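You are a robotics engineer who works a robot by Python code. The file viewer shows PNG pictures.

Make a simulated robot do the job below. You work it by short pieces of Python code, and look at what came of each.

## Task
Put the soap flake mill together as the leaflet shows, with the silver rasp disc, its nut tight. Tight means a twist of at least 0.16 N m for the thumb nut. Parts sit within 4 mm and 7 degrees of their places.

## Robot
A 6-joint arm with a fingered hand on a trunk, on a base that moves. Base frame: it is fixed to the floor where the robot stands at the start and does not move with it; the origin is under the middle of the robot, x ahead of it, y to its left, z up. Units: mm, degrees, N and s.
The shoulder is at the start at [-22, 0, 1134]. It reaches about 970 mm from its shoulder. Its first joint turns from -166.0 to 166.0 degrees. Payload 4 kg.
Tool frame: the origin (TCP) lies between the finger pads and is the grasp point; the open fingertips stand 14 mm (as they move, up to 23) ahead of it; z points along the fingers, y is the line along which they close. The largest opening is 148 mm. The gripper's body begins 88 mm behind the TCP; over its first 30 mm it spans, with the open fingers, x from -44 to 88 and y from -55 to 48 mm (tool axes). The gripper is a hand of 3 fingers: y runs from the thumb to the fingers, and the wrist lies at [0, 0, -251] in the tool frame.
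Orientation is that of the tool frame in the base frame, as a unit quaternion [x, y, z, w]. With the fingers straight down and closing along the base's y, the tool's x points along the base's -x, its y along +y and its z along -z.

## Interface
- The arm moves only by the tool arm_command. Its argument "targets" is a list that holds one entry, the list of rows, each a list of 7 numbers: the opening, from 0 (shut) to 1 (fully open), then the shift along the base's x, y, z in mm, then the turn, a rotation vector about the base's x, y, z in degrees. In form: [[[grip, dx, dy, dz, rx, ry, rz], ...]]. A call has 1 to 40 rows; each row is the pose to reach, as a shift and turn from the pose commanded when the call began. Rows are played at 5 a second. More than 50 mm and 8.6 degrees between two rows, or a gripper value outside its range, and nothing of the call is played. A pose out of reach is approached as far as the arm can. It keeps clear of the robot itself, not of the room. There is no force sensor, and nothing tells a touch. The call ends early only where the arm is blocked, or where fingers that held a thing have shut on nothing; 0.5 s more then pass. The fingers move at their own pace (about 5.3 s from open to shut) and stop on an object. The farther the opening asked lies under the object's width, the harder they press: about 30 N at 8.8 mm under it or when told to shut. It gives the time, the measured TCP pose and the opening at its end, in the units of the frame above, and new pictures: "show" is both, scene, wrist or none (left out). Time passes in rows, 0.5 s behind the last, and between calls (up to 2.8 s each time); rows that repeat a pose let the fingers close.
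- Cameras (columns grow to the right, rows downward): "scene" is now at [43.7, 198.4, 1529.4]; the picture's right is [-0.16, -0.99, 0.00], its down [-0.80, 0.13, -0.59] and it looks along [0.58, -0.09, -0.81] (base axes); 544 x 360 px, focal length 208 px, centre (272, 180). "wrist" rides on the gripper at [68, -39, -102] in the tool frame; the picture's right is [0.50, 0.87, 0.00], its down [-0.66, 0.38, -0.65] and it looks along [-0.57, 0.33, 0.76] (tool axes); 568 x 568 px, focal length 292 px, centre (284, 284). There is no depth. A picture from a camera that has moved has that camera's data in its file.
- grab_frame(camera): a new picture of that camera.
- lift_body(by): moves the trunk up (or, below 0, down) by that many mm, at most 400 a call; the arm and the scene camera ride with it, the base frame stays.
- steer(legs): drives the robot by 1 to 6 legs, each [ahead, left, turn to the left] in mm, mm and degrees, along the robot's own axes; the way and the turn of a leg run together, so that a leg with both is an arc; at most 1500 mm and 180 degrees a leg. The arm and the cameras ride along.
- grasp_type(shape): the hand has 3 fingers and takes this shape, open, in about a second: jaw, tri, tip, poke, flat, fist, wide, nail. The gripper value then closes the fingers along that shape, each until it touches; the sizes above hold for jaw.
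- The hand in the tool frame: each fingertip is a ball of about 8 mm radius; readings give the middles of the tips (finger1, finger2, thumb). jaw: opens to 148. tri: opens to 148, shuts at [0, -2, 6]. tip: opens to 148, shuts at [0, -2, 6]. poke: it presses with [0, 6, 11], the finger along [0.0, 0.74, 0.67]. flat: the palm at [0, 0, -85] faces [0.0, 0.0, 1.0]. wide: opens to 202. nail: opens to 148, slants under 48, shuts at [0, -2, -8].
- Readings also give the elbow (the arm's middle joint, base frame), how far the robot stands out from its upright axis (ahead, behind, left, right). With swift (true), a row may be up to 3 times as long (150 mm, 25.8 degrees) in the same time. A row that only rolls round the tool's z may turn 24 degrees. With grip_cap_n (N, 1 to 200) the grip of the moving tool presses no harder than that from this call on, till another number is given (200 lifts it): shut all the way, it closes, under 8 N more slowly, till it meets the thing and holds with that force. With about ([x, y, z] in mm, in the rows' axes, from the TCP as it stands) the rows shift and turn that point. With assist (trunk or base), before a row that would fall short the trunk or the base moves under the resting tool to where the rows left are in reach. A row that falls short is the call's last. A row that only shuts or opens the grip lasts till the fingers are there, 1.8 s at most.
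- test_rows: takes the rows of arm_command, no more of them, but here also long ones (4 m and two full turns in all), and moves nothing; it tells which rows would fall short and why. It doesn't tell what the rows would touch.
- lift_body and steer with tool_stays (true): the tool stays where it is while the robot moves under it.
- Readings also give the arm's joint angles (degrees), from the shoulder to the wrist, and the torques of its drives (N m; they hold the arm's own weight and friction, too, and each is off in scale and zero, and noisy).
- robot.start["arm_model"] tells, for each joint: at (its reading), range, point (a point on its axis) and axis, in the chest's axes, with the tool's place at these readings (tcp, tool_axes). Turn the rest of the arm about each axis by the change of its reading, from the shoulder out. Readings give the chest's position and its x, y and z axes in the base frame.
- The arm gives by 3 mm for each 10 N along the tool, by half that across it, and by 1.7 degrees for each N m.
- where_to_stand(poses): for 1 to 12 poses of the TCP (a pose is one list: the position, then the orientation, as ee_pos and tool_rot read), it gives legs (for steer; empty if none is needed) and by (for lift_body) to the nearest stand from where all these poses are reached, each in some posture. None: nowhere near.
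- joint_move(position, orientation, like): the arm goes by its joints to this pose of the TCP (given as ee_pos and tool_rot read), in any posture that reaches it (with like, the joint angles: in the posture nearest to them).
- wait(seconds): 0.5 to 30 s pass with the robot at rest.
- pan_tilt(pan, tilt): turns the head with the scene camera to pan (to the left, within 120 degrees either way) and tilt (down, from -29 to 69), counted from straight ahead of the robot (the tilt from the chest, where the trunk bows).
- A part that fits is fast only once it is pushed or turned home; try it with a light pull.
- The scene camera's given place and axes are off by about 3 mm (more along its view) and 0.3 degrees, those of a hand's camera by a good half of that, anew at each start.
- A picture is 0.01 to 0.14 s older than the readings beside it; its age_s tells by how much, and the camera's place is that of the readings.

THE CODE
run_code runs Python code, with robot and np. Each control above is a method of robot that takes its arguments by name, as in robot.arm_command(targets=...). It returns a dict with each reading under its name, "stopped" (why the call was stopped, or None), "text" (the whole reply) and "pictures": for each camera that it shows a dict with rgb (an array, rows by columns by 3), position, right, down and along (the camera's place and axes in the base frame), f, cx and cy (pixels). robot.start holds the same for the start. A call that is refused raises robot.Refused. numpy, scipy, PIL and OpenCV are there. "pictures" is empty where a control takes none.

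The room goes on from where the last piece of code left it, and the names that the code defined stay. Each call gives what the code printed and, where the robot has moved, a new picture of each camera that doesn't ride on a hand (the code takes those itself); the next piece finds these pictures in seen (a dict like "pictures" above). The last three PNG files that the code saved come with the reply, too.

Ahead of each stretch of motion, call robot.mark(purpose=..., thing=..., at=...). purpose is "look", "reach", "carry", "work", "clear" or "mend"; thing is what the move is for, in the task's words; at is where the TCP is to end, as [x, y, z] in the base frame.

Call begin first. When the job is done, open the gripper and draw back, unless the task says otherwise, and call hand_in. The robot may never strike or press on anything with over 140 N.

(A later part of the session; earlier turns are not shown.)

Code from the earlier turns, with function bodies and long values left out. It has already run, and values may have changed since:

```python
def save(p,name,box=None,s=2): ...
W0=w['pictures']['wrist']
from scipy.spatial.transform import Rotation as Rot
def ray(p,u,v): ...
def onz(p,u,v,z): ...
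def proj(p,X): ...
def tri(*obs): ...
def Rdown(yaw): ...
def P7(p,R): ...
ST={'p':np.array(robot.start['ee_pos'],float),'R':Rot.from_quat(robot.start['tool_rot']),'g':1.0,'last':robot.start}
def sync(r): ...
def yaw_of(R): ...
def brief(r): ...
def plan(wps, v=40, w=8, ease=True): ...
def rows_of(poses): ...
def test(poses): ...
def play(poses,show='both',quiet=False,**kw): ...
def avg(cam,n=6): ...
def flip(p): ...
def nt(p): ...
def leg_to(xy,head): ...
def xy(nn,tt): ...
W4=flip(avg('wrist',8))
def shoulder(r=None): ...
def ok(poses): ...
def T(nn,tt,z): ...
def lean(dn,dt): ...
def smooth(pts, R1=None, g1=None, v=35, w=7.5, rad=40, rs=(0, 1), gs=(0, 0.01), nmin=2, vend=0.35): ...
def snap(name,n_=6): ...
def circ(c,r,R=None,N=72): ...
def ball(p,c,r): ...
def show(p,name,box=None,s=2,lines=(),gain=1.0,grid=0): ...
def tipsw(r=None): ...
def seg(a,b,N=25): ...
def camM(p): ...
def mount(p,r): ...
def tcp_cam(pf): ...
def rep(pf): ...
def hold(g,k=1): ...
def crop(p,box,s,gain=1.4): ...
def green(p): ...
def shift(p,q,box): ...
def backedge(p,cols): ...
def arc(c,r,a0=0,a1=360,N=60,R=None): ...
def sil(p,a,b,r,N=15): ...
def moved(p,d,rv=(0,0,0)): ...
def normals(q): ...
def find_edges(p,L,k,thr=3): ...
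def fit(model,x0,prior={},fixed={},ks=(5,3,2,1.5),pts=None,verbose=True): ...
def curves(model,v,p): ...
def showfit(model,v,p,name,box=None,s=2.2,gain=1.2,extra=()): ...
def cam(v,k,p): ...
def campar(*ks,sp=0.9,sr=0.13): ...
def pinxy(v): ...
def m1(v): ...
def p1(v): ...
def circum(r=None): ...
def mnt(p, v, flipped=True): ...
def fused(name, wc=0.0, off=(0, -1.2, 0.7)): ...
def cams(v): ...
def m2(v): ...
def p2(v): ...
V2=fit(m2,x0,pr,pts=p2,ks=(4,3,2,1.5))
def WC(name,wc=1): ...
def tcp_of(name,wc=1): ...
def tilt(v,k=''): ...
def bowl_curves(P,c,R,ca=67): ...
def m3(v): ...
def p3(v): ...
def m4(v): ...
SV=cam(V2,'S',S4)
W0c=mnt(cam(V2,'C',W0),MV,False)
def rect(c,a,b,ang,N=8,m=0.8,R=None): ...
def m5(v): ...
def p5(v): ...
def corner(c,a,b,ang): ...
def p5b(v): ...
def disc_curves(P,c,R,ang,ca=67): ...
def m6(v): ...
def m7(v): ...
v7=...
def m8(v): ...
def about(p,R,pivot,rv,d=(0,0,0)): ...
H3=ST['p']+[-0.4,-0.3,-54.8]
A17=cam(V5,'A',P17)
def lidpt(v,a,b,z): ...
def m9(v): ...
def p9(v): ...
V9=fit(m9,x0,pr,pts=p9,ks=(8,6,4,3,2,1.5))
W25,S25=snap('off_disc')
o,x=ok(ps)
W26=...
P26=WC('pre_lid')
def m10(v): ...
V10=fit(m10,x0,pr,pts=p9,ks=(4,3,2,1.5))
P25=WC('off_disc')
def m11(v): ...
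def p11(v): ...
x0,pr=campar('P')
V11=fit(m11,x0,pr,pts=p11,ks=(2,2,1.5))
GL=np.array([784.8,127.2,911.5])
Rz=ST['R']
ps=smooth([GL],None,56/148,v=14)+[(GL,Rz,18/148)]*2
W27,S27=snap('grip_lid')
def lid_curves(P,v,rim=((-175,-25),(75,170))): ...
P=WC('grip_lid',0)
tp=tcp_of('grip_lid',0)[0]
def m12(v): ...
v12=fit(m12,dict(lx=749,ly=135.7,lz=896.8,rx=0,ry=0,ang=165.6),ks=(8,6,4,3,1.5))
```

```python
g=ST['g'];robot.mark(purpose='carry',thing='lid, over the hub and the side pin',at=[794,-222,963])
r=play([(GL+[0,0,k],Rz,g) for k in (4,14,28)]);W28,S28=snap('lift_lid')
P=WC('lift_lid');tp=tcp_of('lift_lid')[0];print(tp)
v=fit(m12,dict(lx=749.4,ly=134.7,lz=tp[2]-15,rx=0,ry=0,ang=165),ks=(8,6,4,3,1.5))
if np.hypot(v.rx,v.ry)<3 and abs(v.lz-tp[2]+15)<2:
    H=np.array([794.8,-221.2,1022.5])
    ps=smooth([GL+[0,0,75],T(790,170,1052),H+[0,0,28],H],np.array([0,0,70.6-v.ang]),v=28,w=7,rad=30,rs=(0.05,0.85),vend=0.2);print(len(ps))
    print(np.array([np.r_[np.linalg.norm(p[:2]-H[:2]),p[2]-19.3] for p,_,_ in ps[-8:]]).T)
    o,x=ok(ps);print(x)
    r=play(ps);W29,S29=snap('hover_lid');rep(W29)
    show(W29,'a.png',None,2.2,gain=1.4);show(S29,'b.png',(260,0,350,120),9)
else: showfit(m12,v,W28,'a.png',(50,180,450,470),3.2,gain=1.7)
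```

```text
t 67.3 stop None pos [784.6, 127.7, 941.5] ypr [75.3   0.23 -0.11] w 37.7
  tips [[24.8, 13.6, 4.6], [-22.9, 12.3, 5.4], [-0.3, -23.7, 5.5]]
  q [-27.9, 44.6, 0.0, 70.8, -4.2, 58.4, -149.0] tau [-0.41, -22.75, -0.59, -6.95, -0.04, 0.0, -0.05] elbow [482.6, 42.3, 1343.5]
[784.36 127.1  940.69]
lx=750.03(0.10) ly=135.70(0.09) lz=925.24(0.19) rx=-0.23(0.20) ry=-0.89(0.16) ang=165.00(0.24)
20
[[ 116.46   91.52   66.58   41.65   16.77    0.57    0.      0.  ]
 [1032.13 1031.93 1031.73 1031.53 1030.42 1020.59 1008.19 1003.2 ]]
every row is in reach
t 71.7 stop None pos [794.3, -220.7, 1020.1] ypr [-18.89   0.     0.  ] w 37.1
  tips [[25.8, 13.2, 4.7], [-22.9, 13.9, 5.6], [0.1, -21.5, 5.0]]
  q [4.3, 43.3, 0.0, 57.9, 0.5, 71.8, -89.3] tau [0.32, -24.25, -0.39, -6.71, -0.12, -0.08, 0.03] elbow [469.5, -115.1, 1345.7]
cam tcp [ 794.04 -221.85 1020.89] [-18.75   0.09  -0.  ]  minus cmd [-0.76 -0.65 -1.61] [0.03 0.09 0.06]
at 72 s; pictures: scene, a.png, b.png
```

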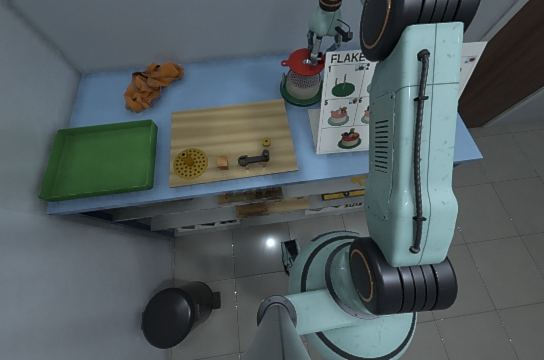

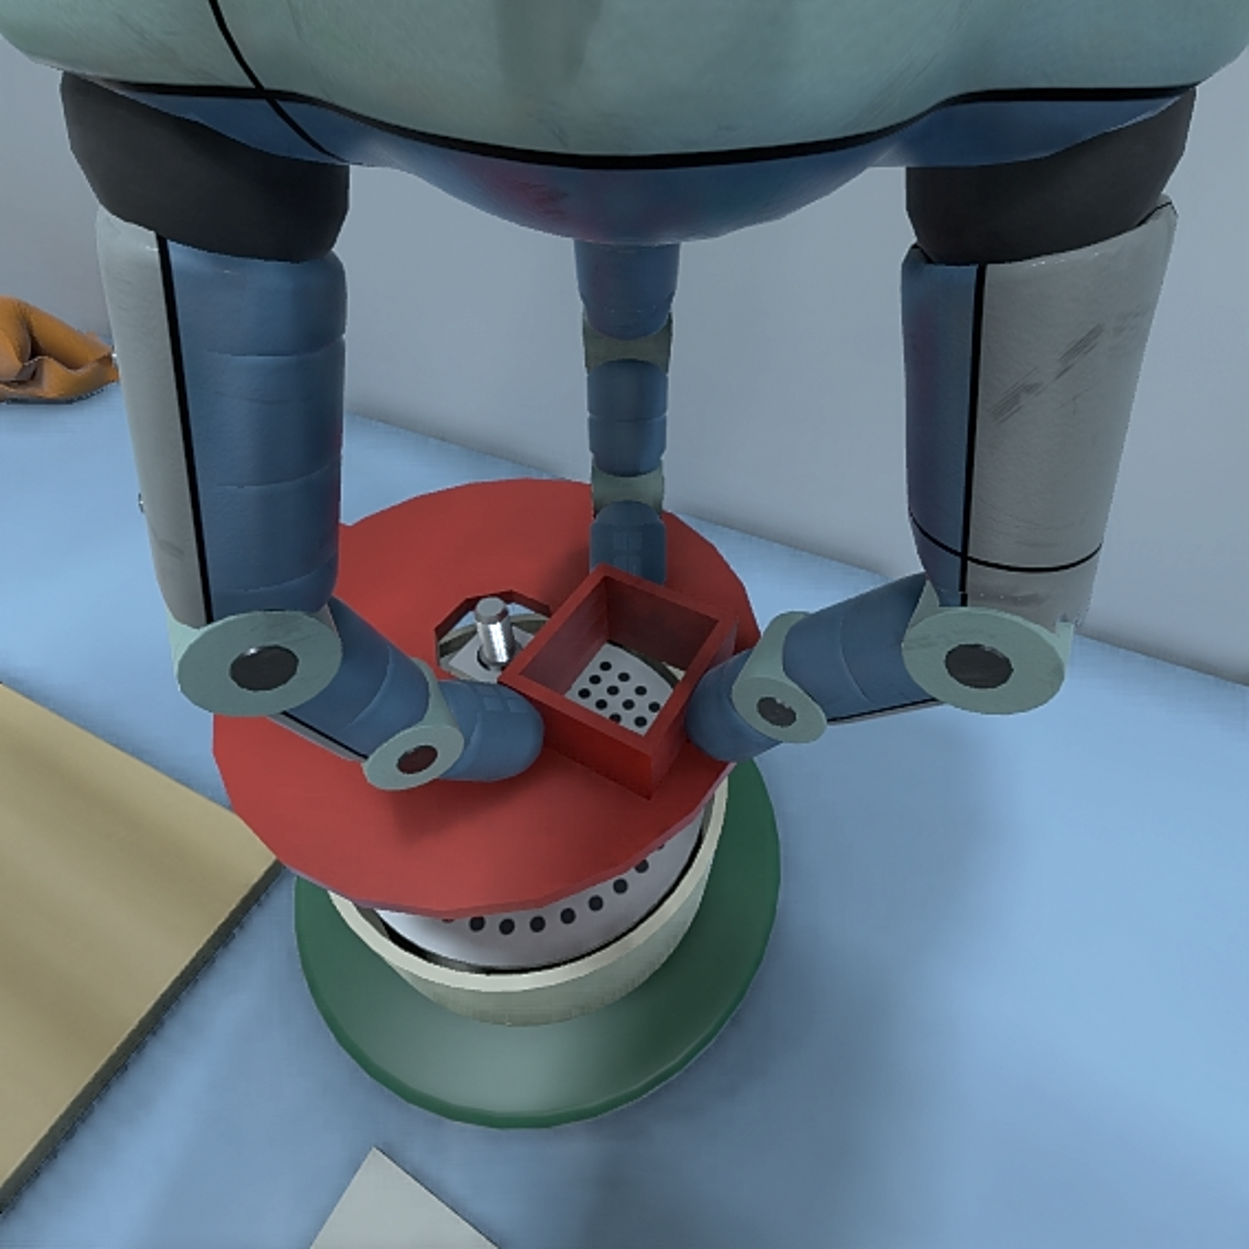

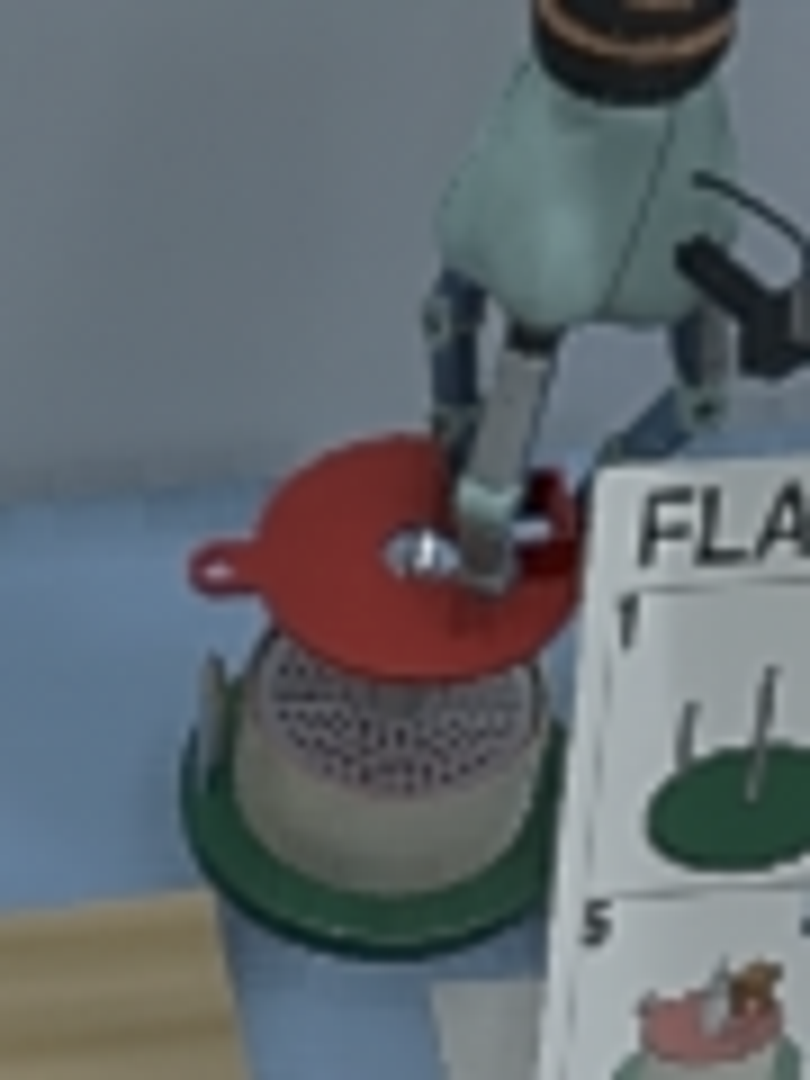

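```python
P=WC('hover_lid');tp=tcp_of('hover_lid')[0];print(tp)
def mill_curves(P,v,a0,a1): return [(P,arc([v.x,v.y,v7.z-3],87.55,a0,a1,50)),(P,arc([v.x,v.y,v7.zt],2.9,N=12))]
def m13(v): return lid_curves(P,v,rim=((-125,-75),(-55,-15),(70,165)))+mill_curves(P,v,150,275)
v=fit(m13,dict(lx=805,ly=-188,lz=tp[2]-16.5,rx=-2,ry=0,ang=70.6,x=805.2,y=-188.5),ks=(8,6,4,3,1.5))
showfit(m13,v,W29,'a.png',(80,200,380,520),4,gain=1.7)
show(SV|{'rgb':S29['rgb']},'b.png',(270,35,330,110),12,[arc([v.lx,v.ly,v.lz],63.25,R=tilt(v)),np.array([v.lx,v.ly,v.lz])+tilt(v).apply(corner([0,0,0],76,0,v.ang)),np.r_[pinxy(v7),961.3]],gain=1.3)
```

```text
[ 794.38 -221.65 1021.4 ]
lx=805.76(0.10) ly=-187.37(0.10) lz=1005.59(0.20) rx=-1.39(0.12) ry=0.58(0.19) ang=70.62(0.28) x=805.61(0.07) y=-187.85(0.10)
at 72 s; pictures: a.png, b.png
```

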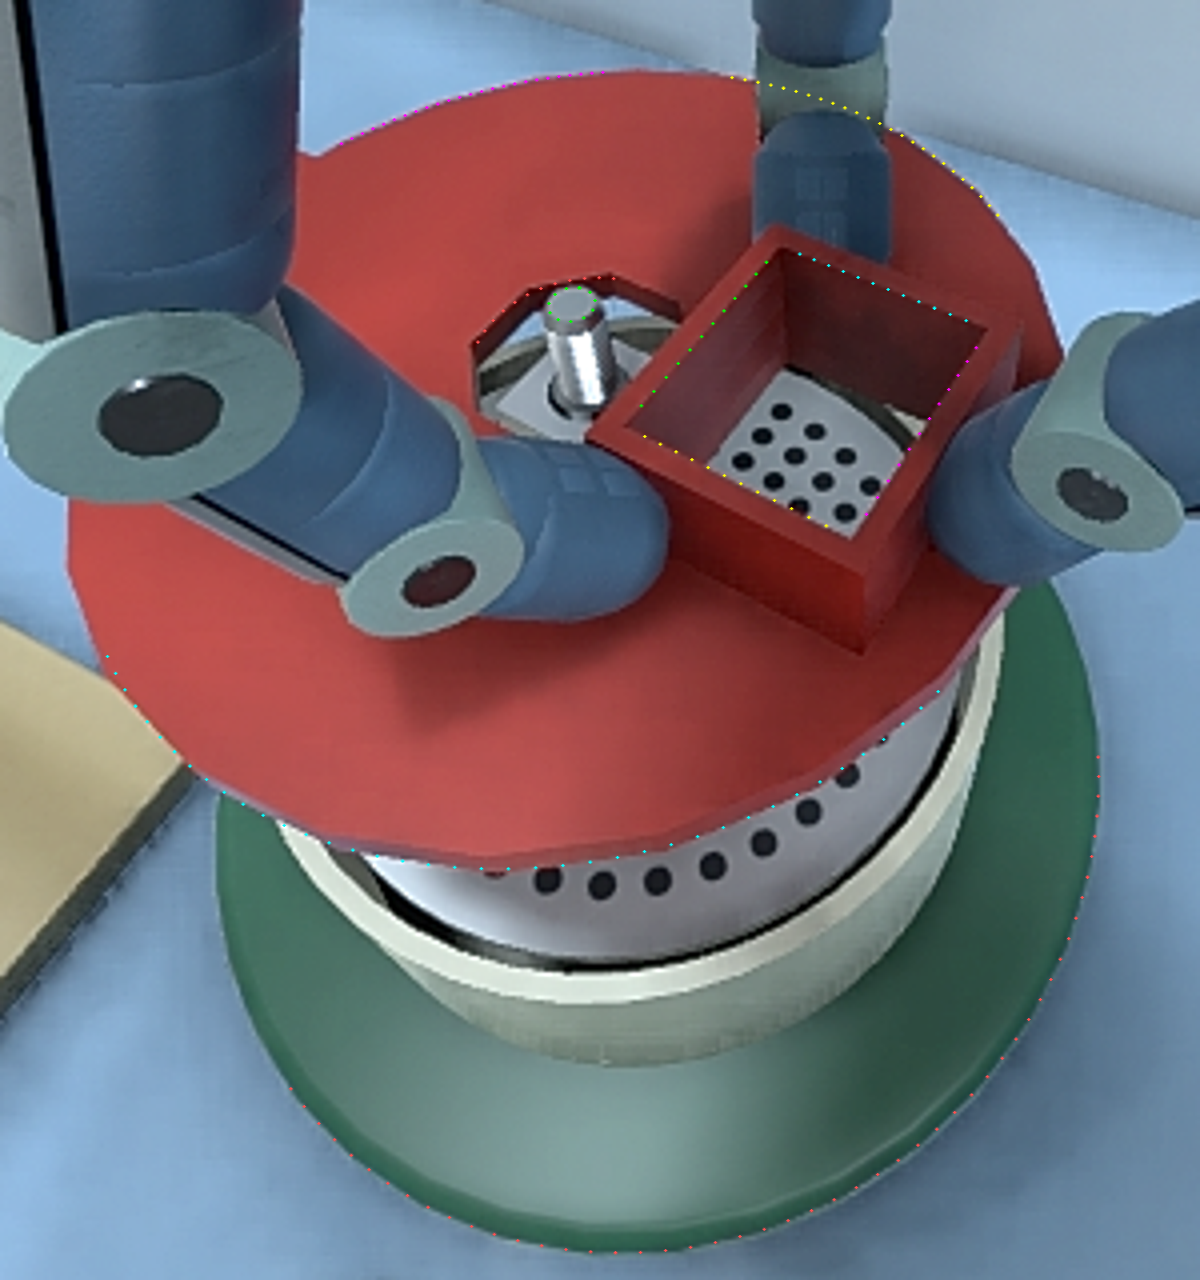

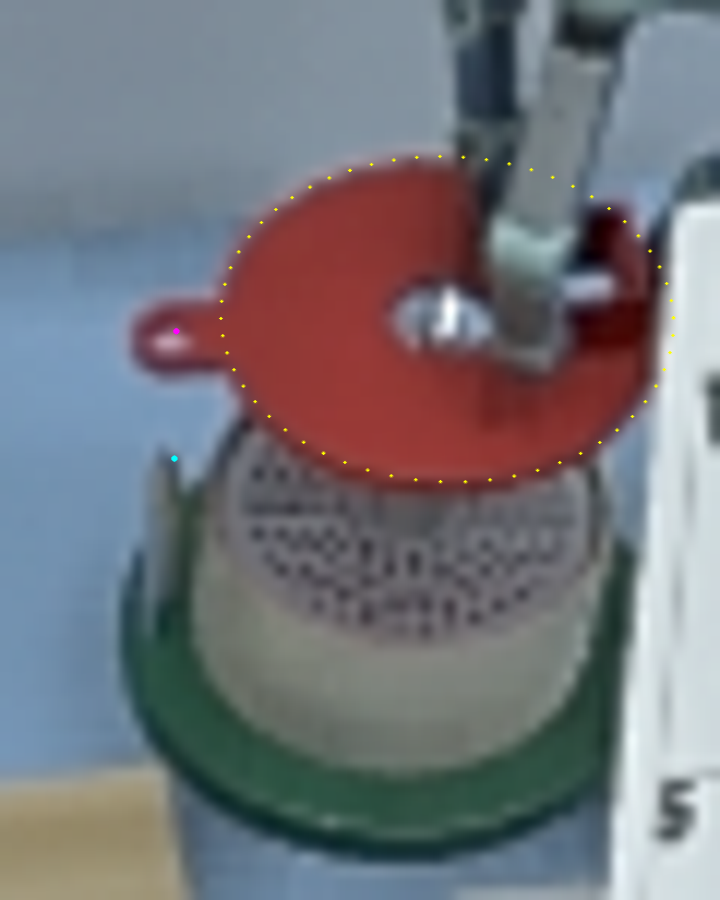

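```python
piv=ST['p']+np.array([v.lx,v.ly,v.lz])-tp
p1_,R1=about(ST['p'],ST['R'],piv,[1.45,-0.55,0],[-0.15,-0.45,0])
r=play([(p1_+[0,0,-k],R1,g) for k in (1.5,5,9,12)]);W30,S30=snap('in_lid');rep(W30)
P=WC('in_lid');tp=tcp_of('in_lid')[0];print(tp)
v=fit(m13,dict(lx=805.5,ly=-188,lz=tp[2]-15,rx=0,ry=0,ang=70.6,x=805.5,y=-188),ks=(5,4,3,1.5))
showfit(m13,v,W30,'a.png',(140,200,340,380),5,gain=1.7)
```

```text
t 73.0 stop None pos [794.1, -222.0, 1007.8] ypr [-18.89  -0.     1.39] w 36.4
  tips [[25.8, 13.2, 4.7], [-22.9, 13.9, 5.6], [0.1, -21.5, 5.0]]
  q [5.1, 43.8, 0.0, 59.2, 2.2, 69.9, -90.6] tau [0.8, -24.03, -0.39, -6.83, -0.06, -0.07, 0.0] elbow [473.9, -117.6, 1339.6]
cam tcp [ 794.04 -223.43 1006.86] [-18.87  -0.09   1.48]  minus cmd [-0.47 -1.39 -2.66] [-0.08 -0.01 -0.07]
[ 794.21 -222.89 1008.29]
lx=805.73(0.10) ly=-188.20(0.10) lz=993.66(0.20) rx=0.53(0.12) ry=-0.17(0.18) ang=70.79(0.28) x=806.08(0.07) y=-187.02(0.09)
at 73 s; pictures: scene, a.png
```

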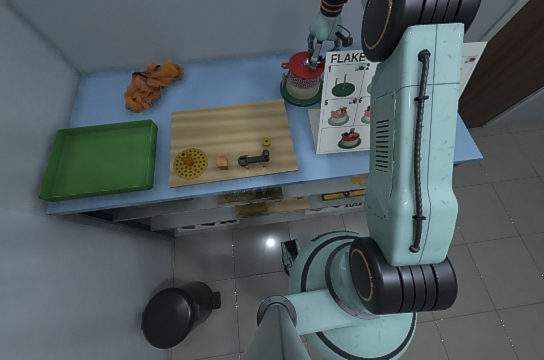

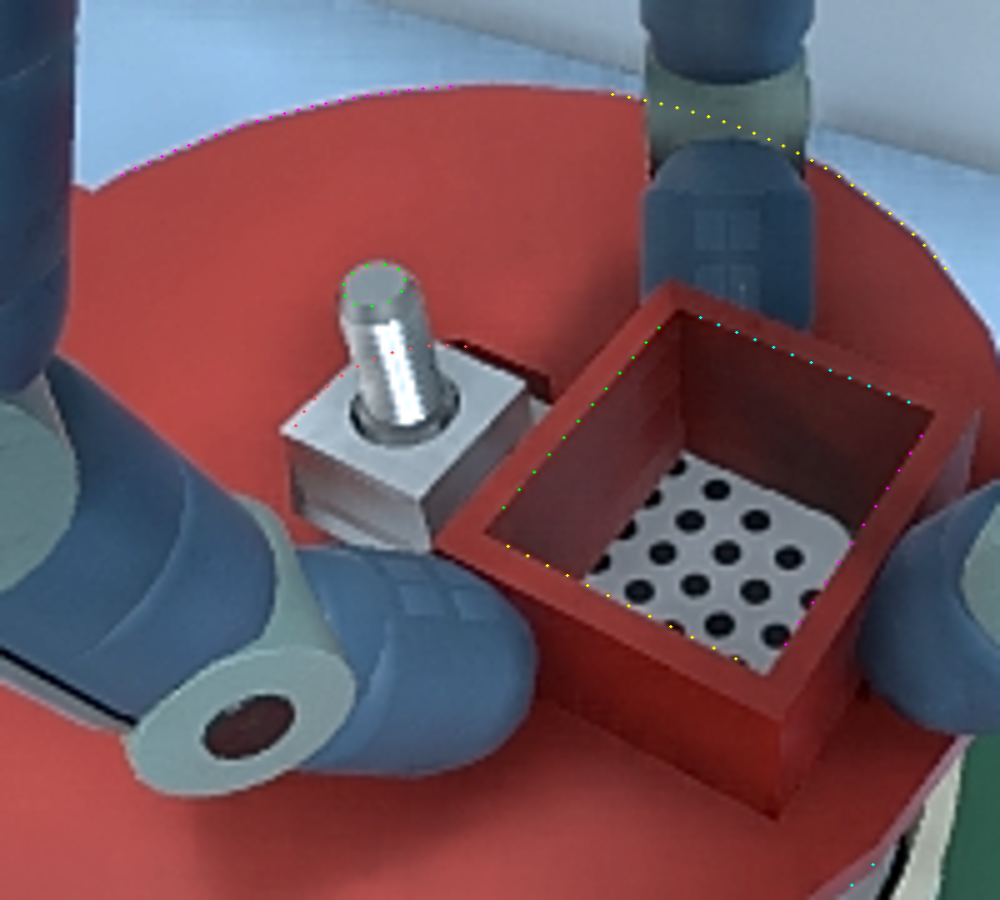

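```python
p2_=ST['p']+[0.3,0.9,0]
r=play([(p2_+[0,0,-k],R1,g) for k in (0.7,2.5,5,9)]);W31,S31=snap('in_lid2');rep(W31)
P=WC('in_lid2',0);tp=tcp_of('in_lid2',0)[0];print(tp)
def m14(v):
    o=lid_curves(P,v,rim=((-125,-75),(-55,-15),(70,165)));del o[3]
    return o+[(P,arc([v.x,v.y,v7.z-3+v.dz],87.55,150,275,50)),(P,arc([v.x,v.y,v7.zt+v.dz],2.9,N=12))]
v=fit(m14,dict(lx=805.5,ly=-188,lz=tp[2]-15,rx=0,ry=0,ang=70.6,x=805.5,y=-188,dz=0),prior=dict(dz=(0,.7)),ks=(5,4,3,1.5))
showfit(m14,v,W31,'a.png',(140,200,340,380),5,gain=1.7)
```

```text
t 74.1 stop None pos [795.6, -221.6, 1000.6] ypr [-18.89  -0.     1.39] w 36.7
  tips [[24.4, 13.8, 6.4], [-23.5, 13.2, 6.3], [0.1, -21.5, 5.0]]
  q [4.9, 44.5, 0.0, 59.2, 2.1, 69.4, -90.4] tau [1.08, -24.39, -0.39, -7.22, -0.06, -0.11, -0.03] elbow [475.0, -118.9, 1337.0]
cam tcp [ 794.94 -222.04 1001.31] [-18.84   0.03   1.35]  minus cmd [ 0.13 -0.9   0.79] [-0.17  0.15 -0.03]
[ 795.27 -221.82 1000.95]
lx=806.55(0.10) ly=-187.02(0.11) lz=986.14(0.21) rx=0.26(0.12) ry=0.03(0.19) ang=71.01(0.28) x=805.65(0.07) y=-187.74(0.09) dz=-0.44(0.18)
at 74 s; pictures: scene, a.png
```

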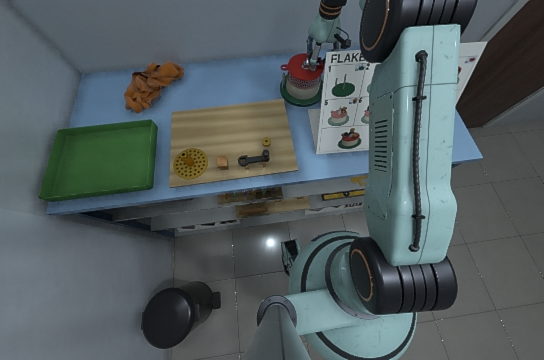

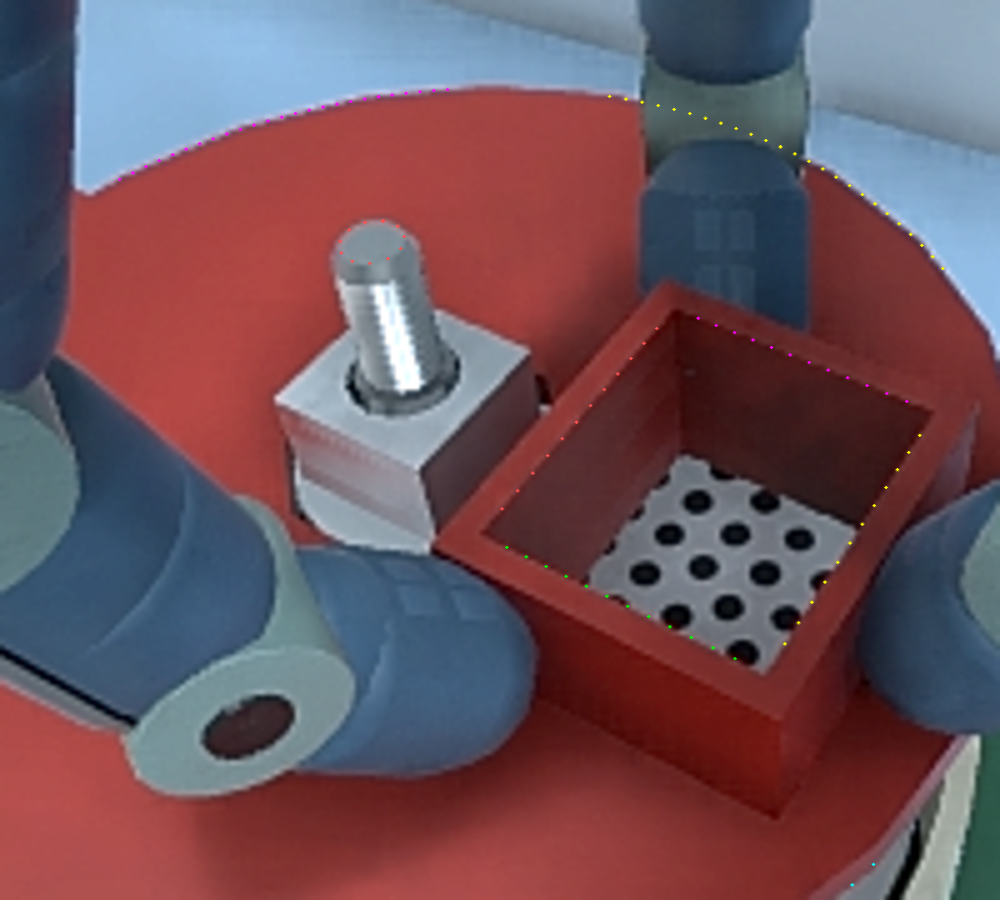

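```python
piv=ST['p']+np.array([v.lx,v.ly,v.lz])-tp
p3_,R3=about(ST['p'],ST['R'],piv,[-0.2,0,-0.35],[-0.5,-0.4,0])
r=play([(p3_+[0,0,-k],R3,g) for k in (4,11,17,21,25,30,35,38.8)]);W32,S32=snap('down_lid');rep(W32)
P=WC('down_lid',0);tp=tcp_of('down_lid',0)[0];print(tp)
v=fit(m14,dict(lx=805.5,ly=-188,lz=tp[2]-15,rx=0,ry=0,ang=70.6,x=805.5,y=-188,dz=0),prior=dict(dz=(0,.7)),ks=(5,4,3,1.5))
showfit(m14,v,W32,'a.png',(60,130,420,520),3,gain=1.7);show(S32,'b.png',(265,35,335,115),12,gain=1.3)
show(S32,'c.png',(205,130,285,180),14,gain=1.3)
```

```text
t 76.0 stop None pos [793.5, -222.9, 962.8] ypr [-19.34   0.01   1.39] w 37.2
  tips [[25.3, 13.7, 4.3], [-23.4, 13.8, 5.4], [0.1, -21.5, 5.0]]
  q [5.0, 46.3, 0.0, 62.0, 2.2, 64.5, -90.3] tau [2.06, -22.13, -0.41, -5.17, -0.29, -0.03, -0.05] elbow [479.2, -122.0, 1328.0]
cam tcp [ 793.53 -224.1   963.65] [-19.35  -0.19   1.45]  minus cmd [-0.56 -2.69  1.81] [ 0.06 -0.1  -0.2 ]
[ 793.51 -223.5   963.22]
lx=805.08(0.11) ly=-188.50(0.11) lz=948.79(0.22) rx=0.09(0.14) ry=0.33(0.22) ang=70.08(0.29) x=805.41(0.06) y=-188.28(0.09) dz=-0.77(0.10)
at 76 s; pictures: scene, a.png, b.png, c.png
```

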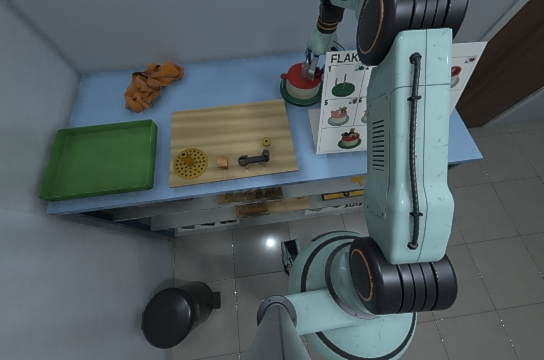

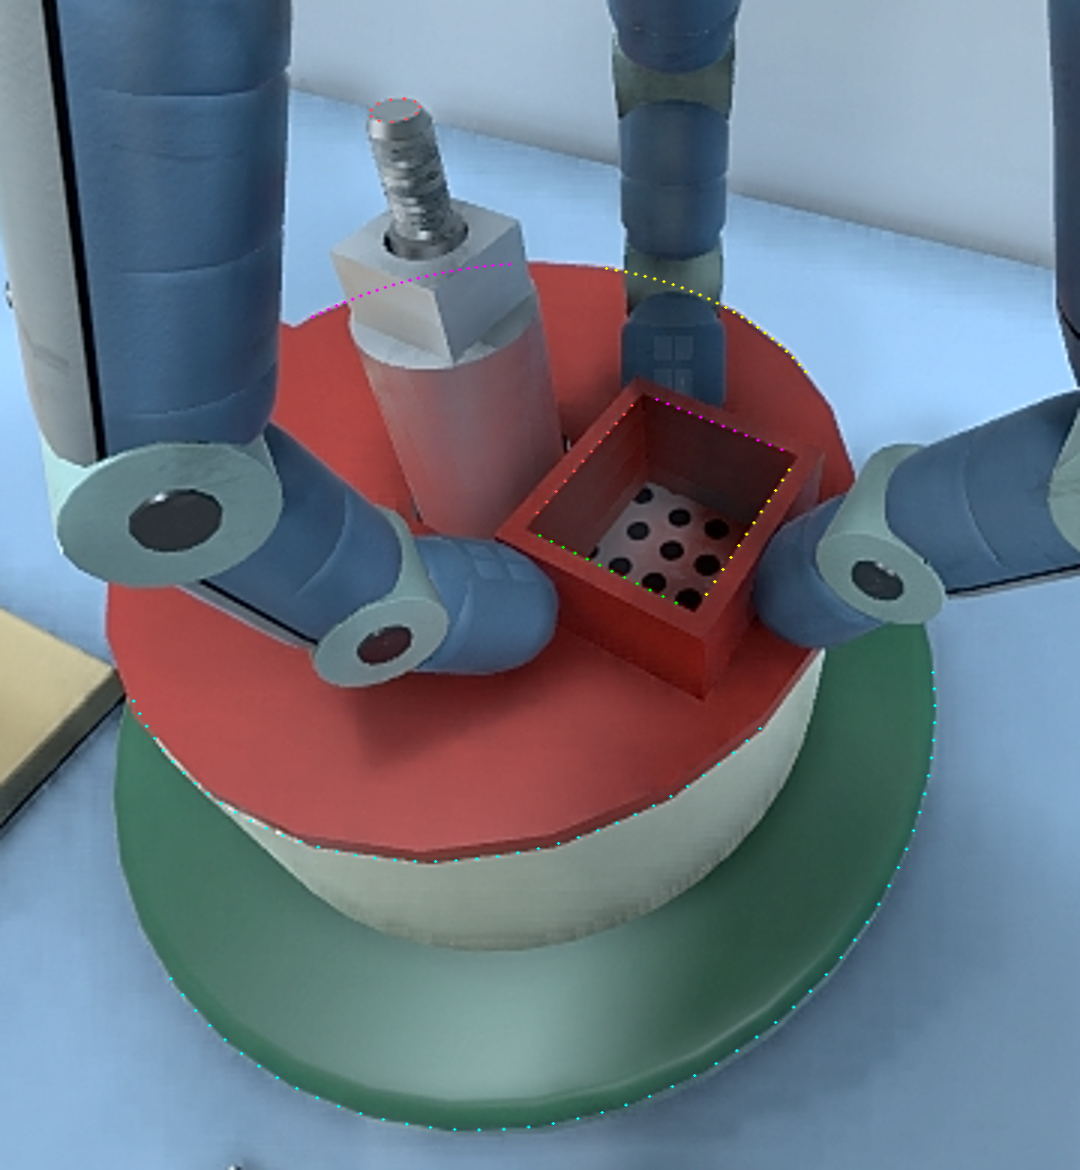

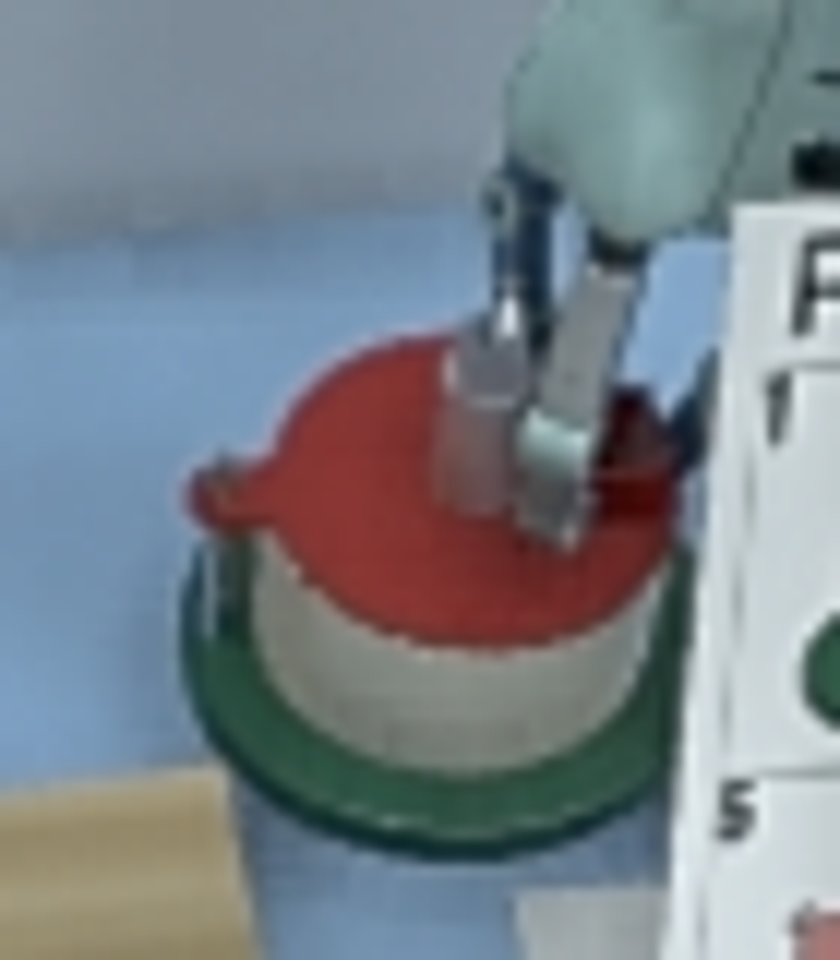

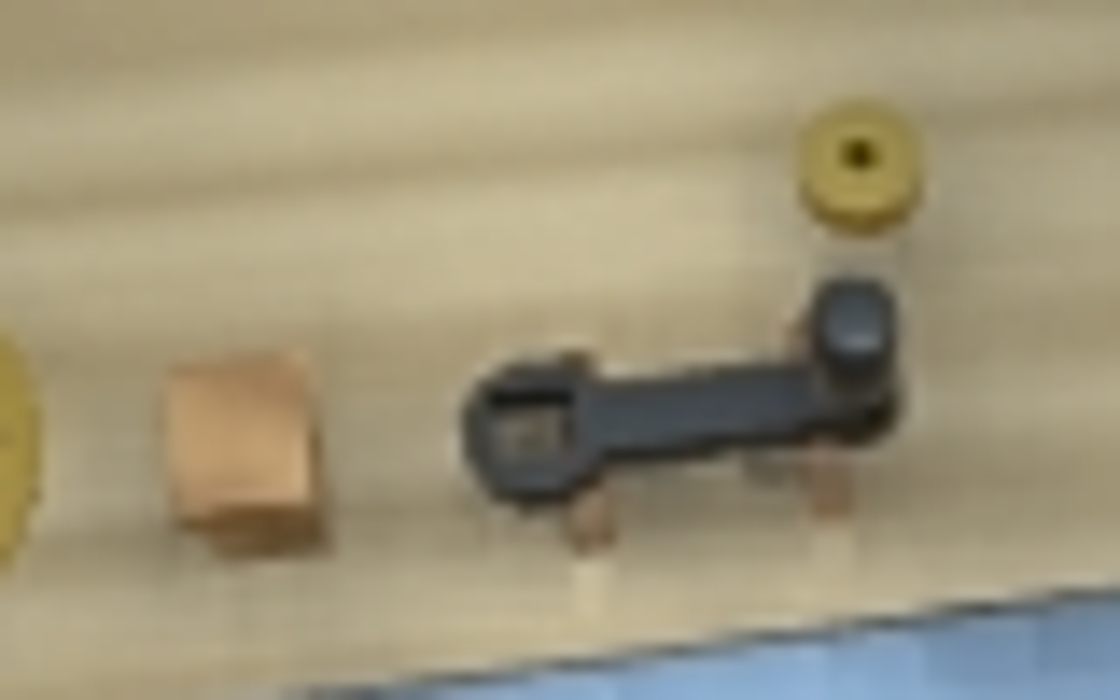

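```python
SV2=cam(V2,'S',S32)
w0=lambda a,b:(150+a/4.5,240+b/4.5);sc=lambda a,b:(205+a/14,130+b/14)
for a,b in (((818,549),(307,350)),((888,516),(315,505)),((939,546),(172,523)),((870,586),(165,368))):
    X,e=tri((W0c,*w0(*a)),(SV2,*sc(*b)));print(nt(X),e,nt(onz(W0c,*w0(*a),928)))
print('hub',nt(tri((W0c,*w0(767,448)),(SV2,*sc(530,425)))[0]),'knob',nt(tri((W0c,*w0(631,430)),(SV2,*sc(855,318)),(A17,205+1083/5.5,130+97/5.5))[0]))
show(W0,'a.png',(270,295,370,375),12,gain=1.5)
show(W4,'b.png',(105,460,205,530),12,gain=1.6)
```

```text
[549.07 323.81 929.45] [1.3, 1.3] [548.67 325.18 928.  ]
[512.28 323.91 930.39] [1.0, 1.0] [515.32 327.23 928.  ]
[511.82 355.65 929.64] [0.3, 0.3] [513.35 357.96 928.  ]
[547.45 354.95 932.83] [1.0, 1.0] [550.42 361.18 928.  ]
hub [532.57 276.83 913.39] knob [532.18 200.87 946.97]
at 76 s; pictures: a.png, b.png
```

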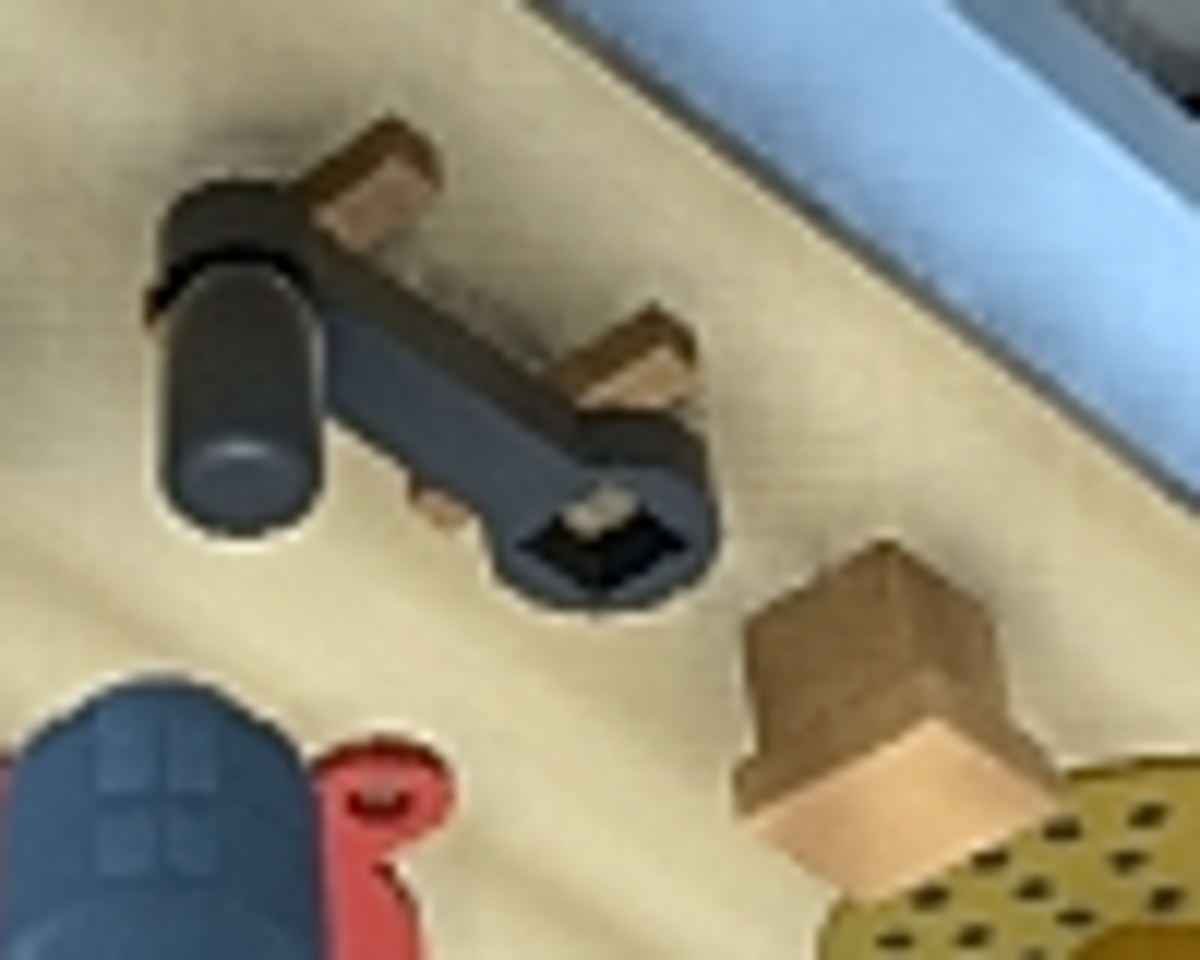

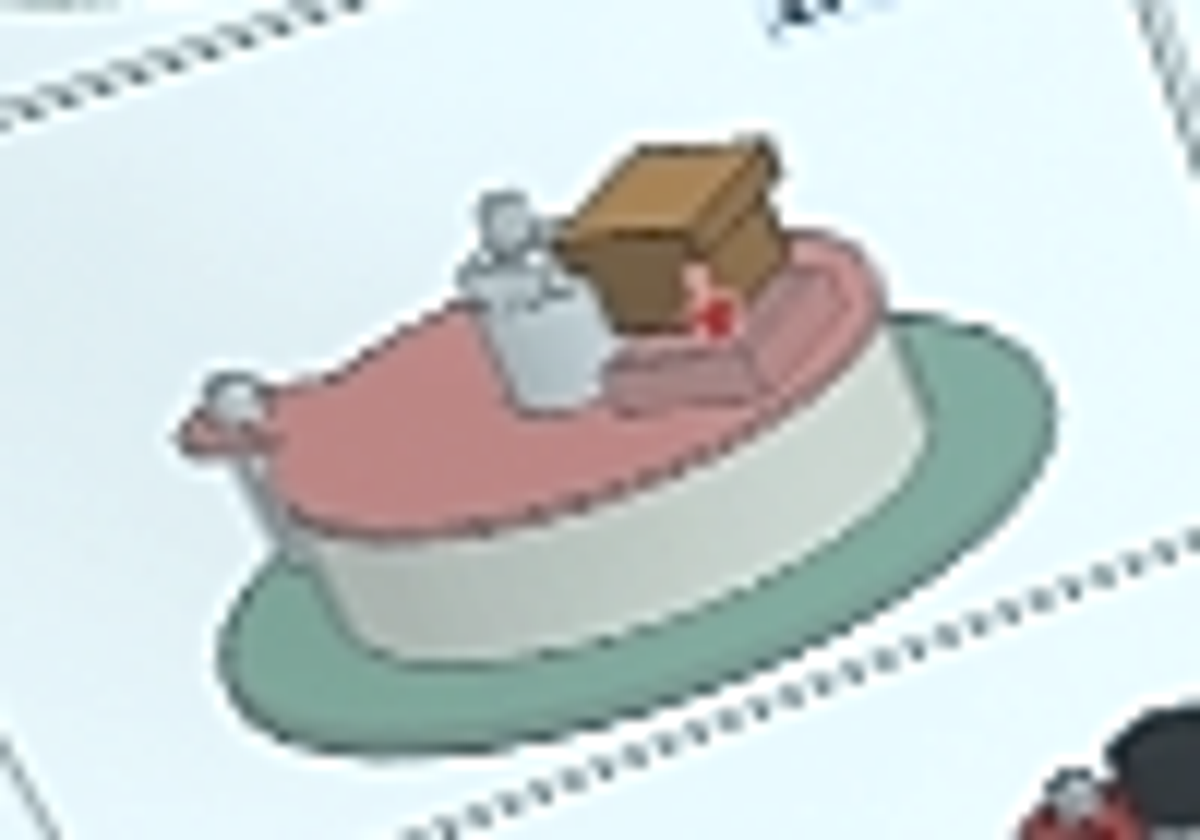

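```python
p0=ST['p'].copy();Rz=Rdown(-19.3)
robot.mark(purpose='clear',thing='lid',at=[p0[0],p0[1],1015])
r=play([(p0,ST['R'],54/148)]+[(p0+[0,0,k],Rz if k>10 else ST['R'],60/148) for k in (8,22,38,52)],quiet=True);W33,S33=snap('off_lid')
GP=T(530.5,338.5,0)
ps=smooth([p0+[0,0,90],T(818,165,1045),GP+[0,0,1000],GP+[0,0,966]],Rdown(-14.5),60/148,v=34,rad=32,vend=0.25);print(len(ps))
o,x=ok(ps);print(x)
if o:
    robot.mark(purpose='reach',thing='pusher',at=[GP[0],GP[1],931])
    r=play(ps);W34,S34=snap('pre_push');rep(W34)
    show(W33,'a.png',(100,220,440,568),2.6,gain=1.4);show(W34,'b.png',None,2.2,gain=1.2)
```

```text
20
every row is in reach
t 82.6 stop None pos [598.0, 194.9, 964.3] ypr [-14.82  -0.14  -0.21] w 60.9
  tips [[32.7, 19.5, 6.0], [-33.7, 18.7, 5.8], [0.0, -37.8, 6.3]]
  q [-41.8, 23.4, 0.0, 108.9, -7.3, 42.6, -41.9] tau [-0.95, -17.1, -0.35, -5.16, -0.07, -0.08, 0.06] elbow [374.5, 58.8, 1442.8]
cam tcp [595.52 192.68 963.79] [-14.81  -0.28  -0.08]  minus cmd [-2.8  -2.1  -2.21] [-0.14 -0.26 -0.31]
at 83 s; pictures: scene, a.png, b.png
```

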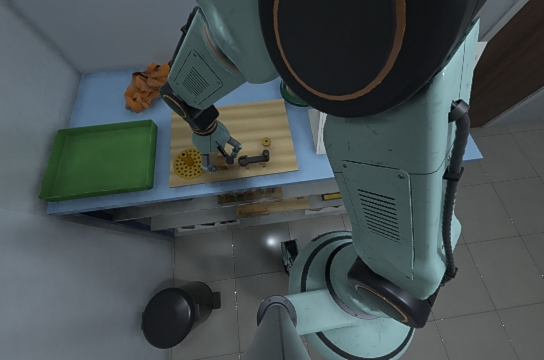

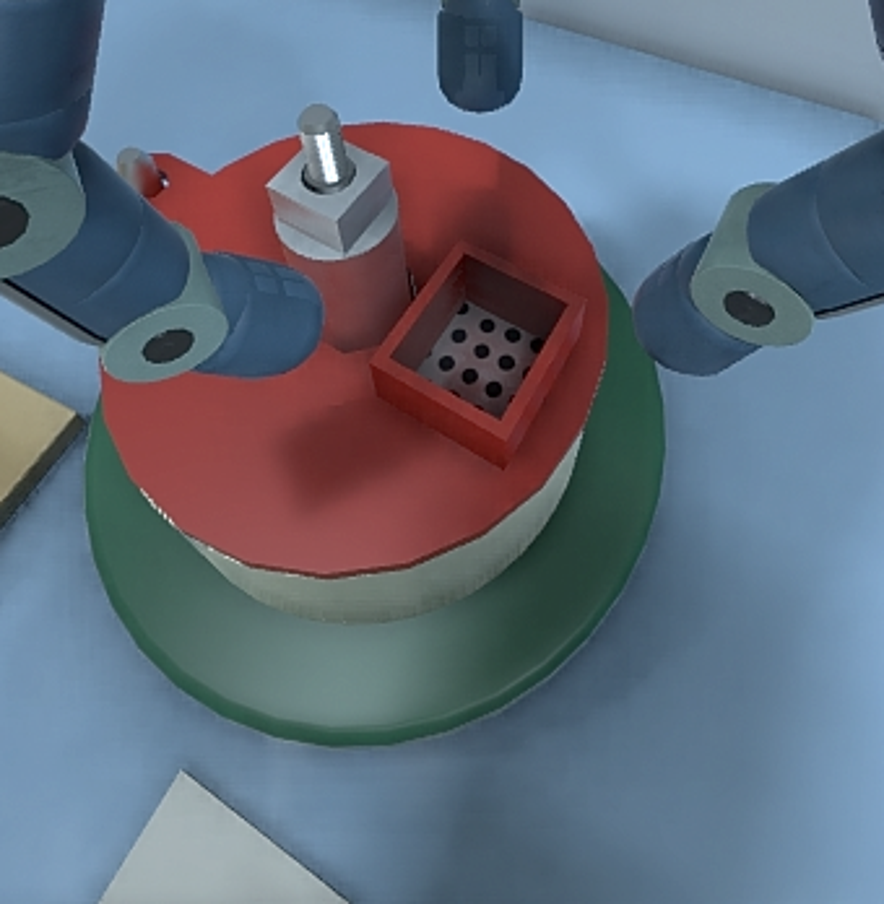

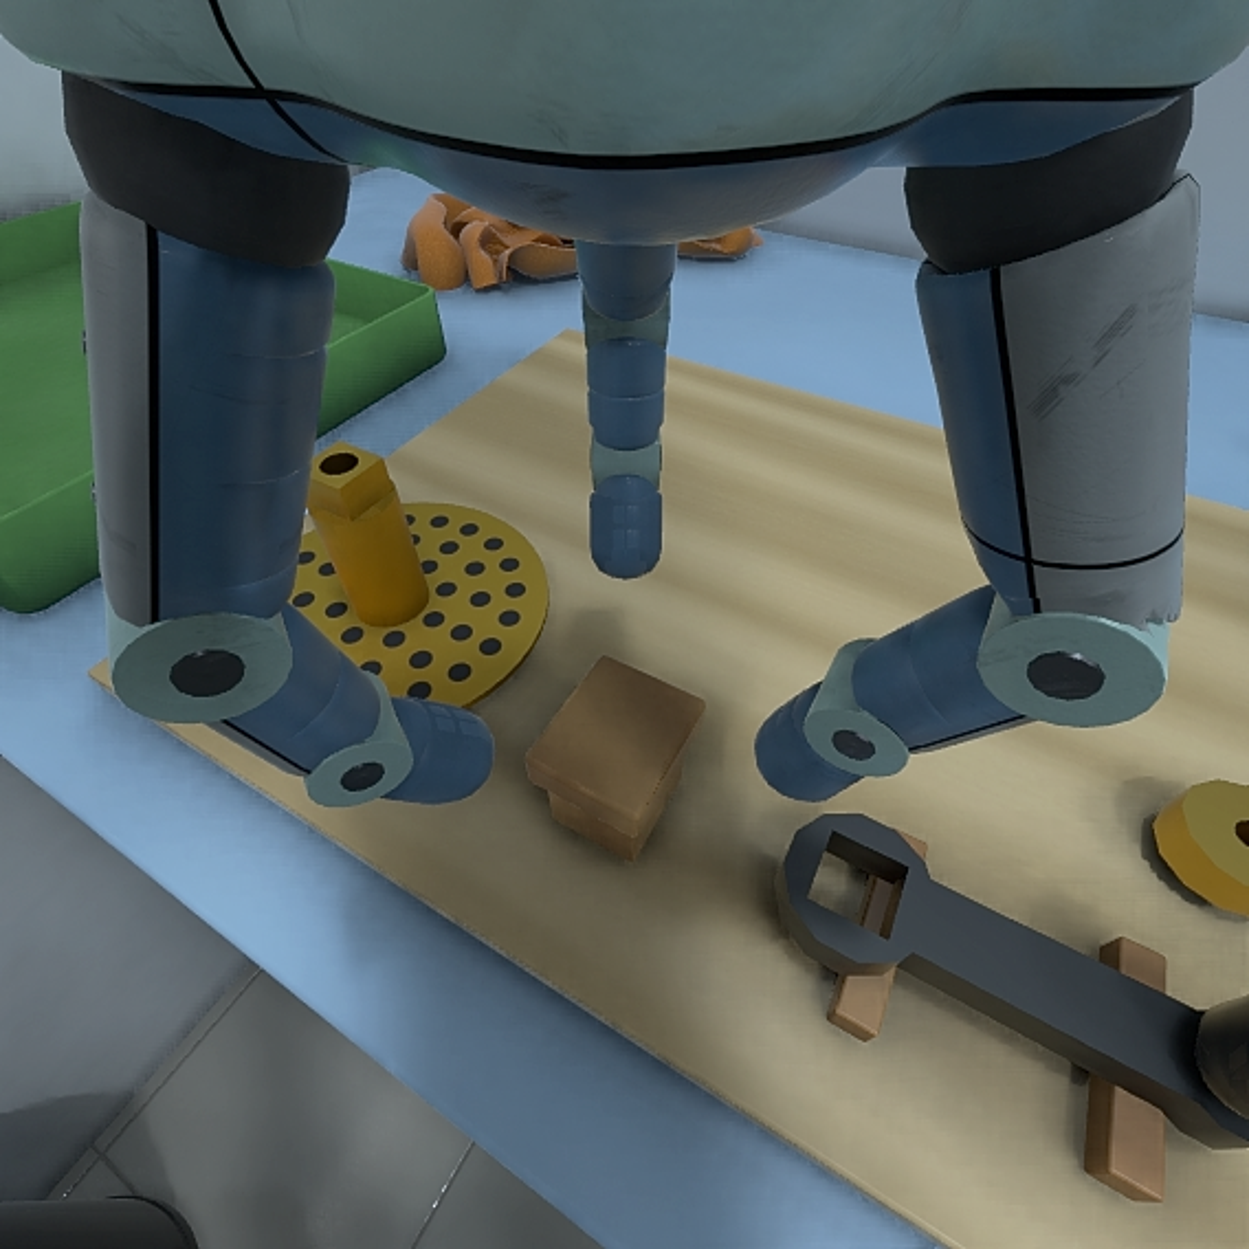

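```python
P34=WC('pre_push');tp=tcp_of('pre_push')[0];print(tp,ST['p'])
def m15(v):
    P=cam(v,'P',P34);r1=rect([v.x,v.y,v.z-.4],v.a-.3,v.b-.3,v.ang);r0=rect([v.x,v.y,892.7],v.a0,v.b0,v.ang)
    return [(P,r1[0]),(P,r1[1]),(P,r0[2]),(P,r0[3]),(W0c,r1[0]),(W0c,r1[1]),(W0c,r1[2]),(W0c,r1[3]),(W0c,r0[2]),(W0c,r0[3])]
def p15(v):
    P=cam(v,'P',P34);f=lambda a,b:(a/2.2,b/2.2);c=[v.x,v.y,v.z]
    return [(P,corner(c,v.a,v.b,v.ang),f(604,655),.7),(P,corner(c,v.a,-v.b,v.ang),f(707,704),.7),(P,corner(c,-v.a,v.b,v.ang),f(524,757),.7),(P,corner(c,-v.a,-v.b,v.ang),f(638,821),1.2)]
x0,pr=campar('P');x0.update(x=598.5,y=196,z=929.5,a=18,b=16,ang=-14.4,a0=15,b0=13)
V15=fit(m15,x0,pr,pts=p15,ks=(3,3,2,1.5))
showfit(m15,V15,W34,'a.png',(225,285,335,400),10,gain=1.6,extra=rect([V15.x,V15.y,V15.z-8],V15.a,V15.b,V15.ang,m=1)[2:])
P=WC('off_lid')
def m16(v):
    o=lid_curves(P,v,rim=((-160,-70),(-35,-15),(90,165)));del o[3]
    return o+[(P,arc([v.x,v.y,v7.z-3+v.dz],87.55,150,275,50)),(P,arc([v.x,v.y,v7.zt+v.dz],2.9,N=12))]+[(P,L) for L in rect([v.sx,v.sy,997.4+v.dz],9.05,9.05,v.sa)]
v16=fit(m16,dict(lx=805.3,ly=-188.3,lz=948,rx=0,ry=0,ang=70.3,x=805.5,y=-188,dz=0,sx=805.4,sy=-188,sa=70),prior=dict(dz=(0,.7)),ks=(4,3,2,1.5))
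showfit(m16,v16,W33,'b.png',(130,240,350,450),5.5,gain=1.7)
```

```text
[597.28 193.72 964.93] [598.32 194.78 966.  ]
Px=0.31(0.58) Py=1.01(0.60) Pz=0.57(0.80) Pa=0.06(0.12) Pb=-0.04(0.12) Pc=0.03(0.13) x=601.01(0.86) y=197.64(0.72) z=930.47(0.82) a=18.55(0.24) b=15.85(0.21) ang=-14.91(0.46) a0=14.98(0.59) b0=13.07(0.46)
lx=806.43(0.13) ly=-187.63(0.10) lz=948.29(0.34) rx=-0.15(0.16) ry=0.14(0.31) ang=70.18(0.31) x=806.28(0.08) y=-187.56(0.10) dz=-0.35(0.20) sx=807.11(0.20) sy=-186.58(0.14) sa=70.12(1.04)
at 83 s; pictures: a.png, b.png
```

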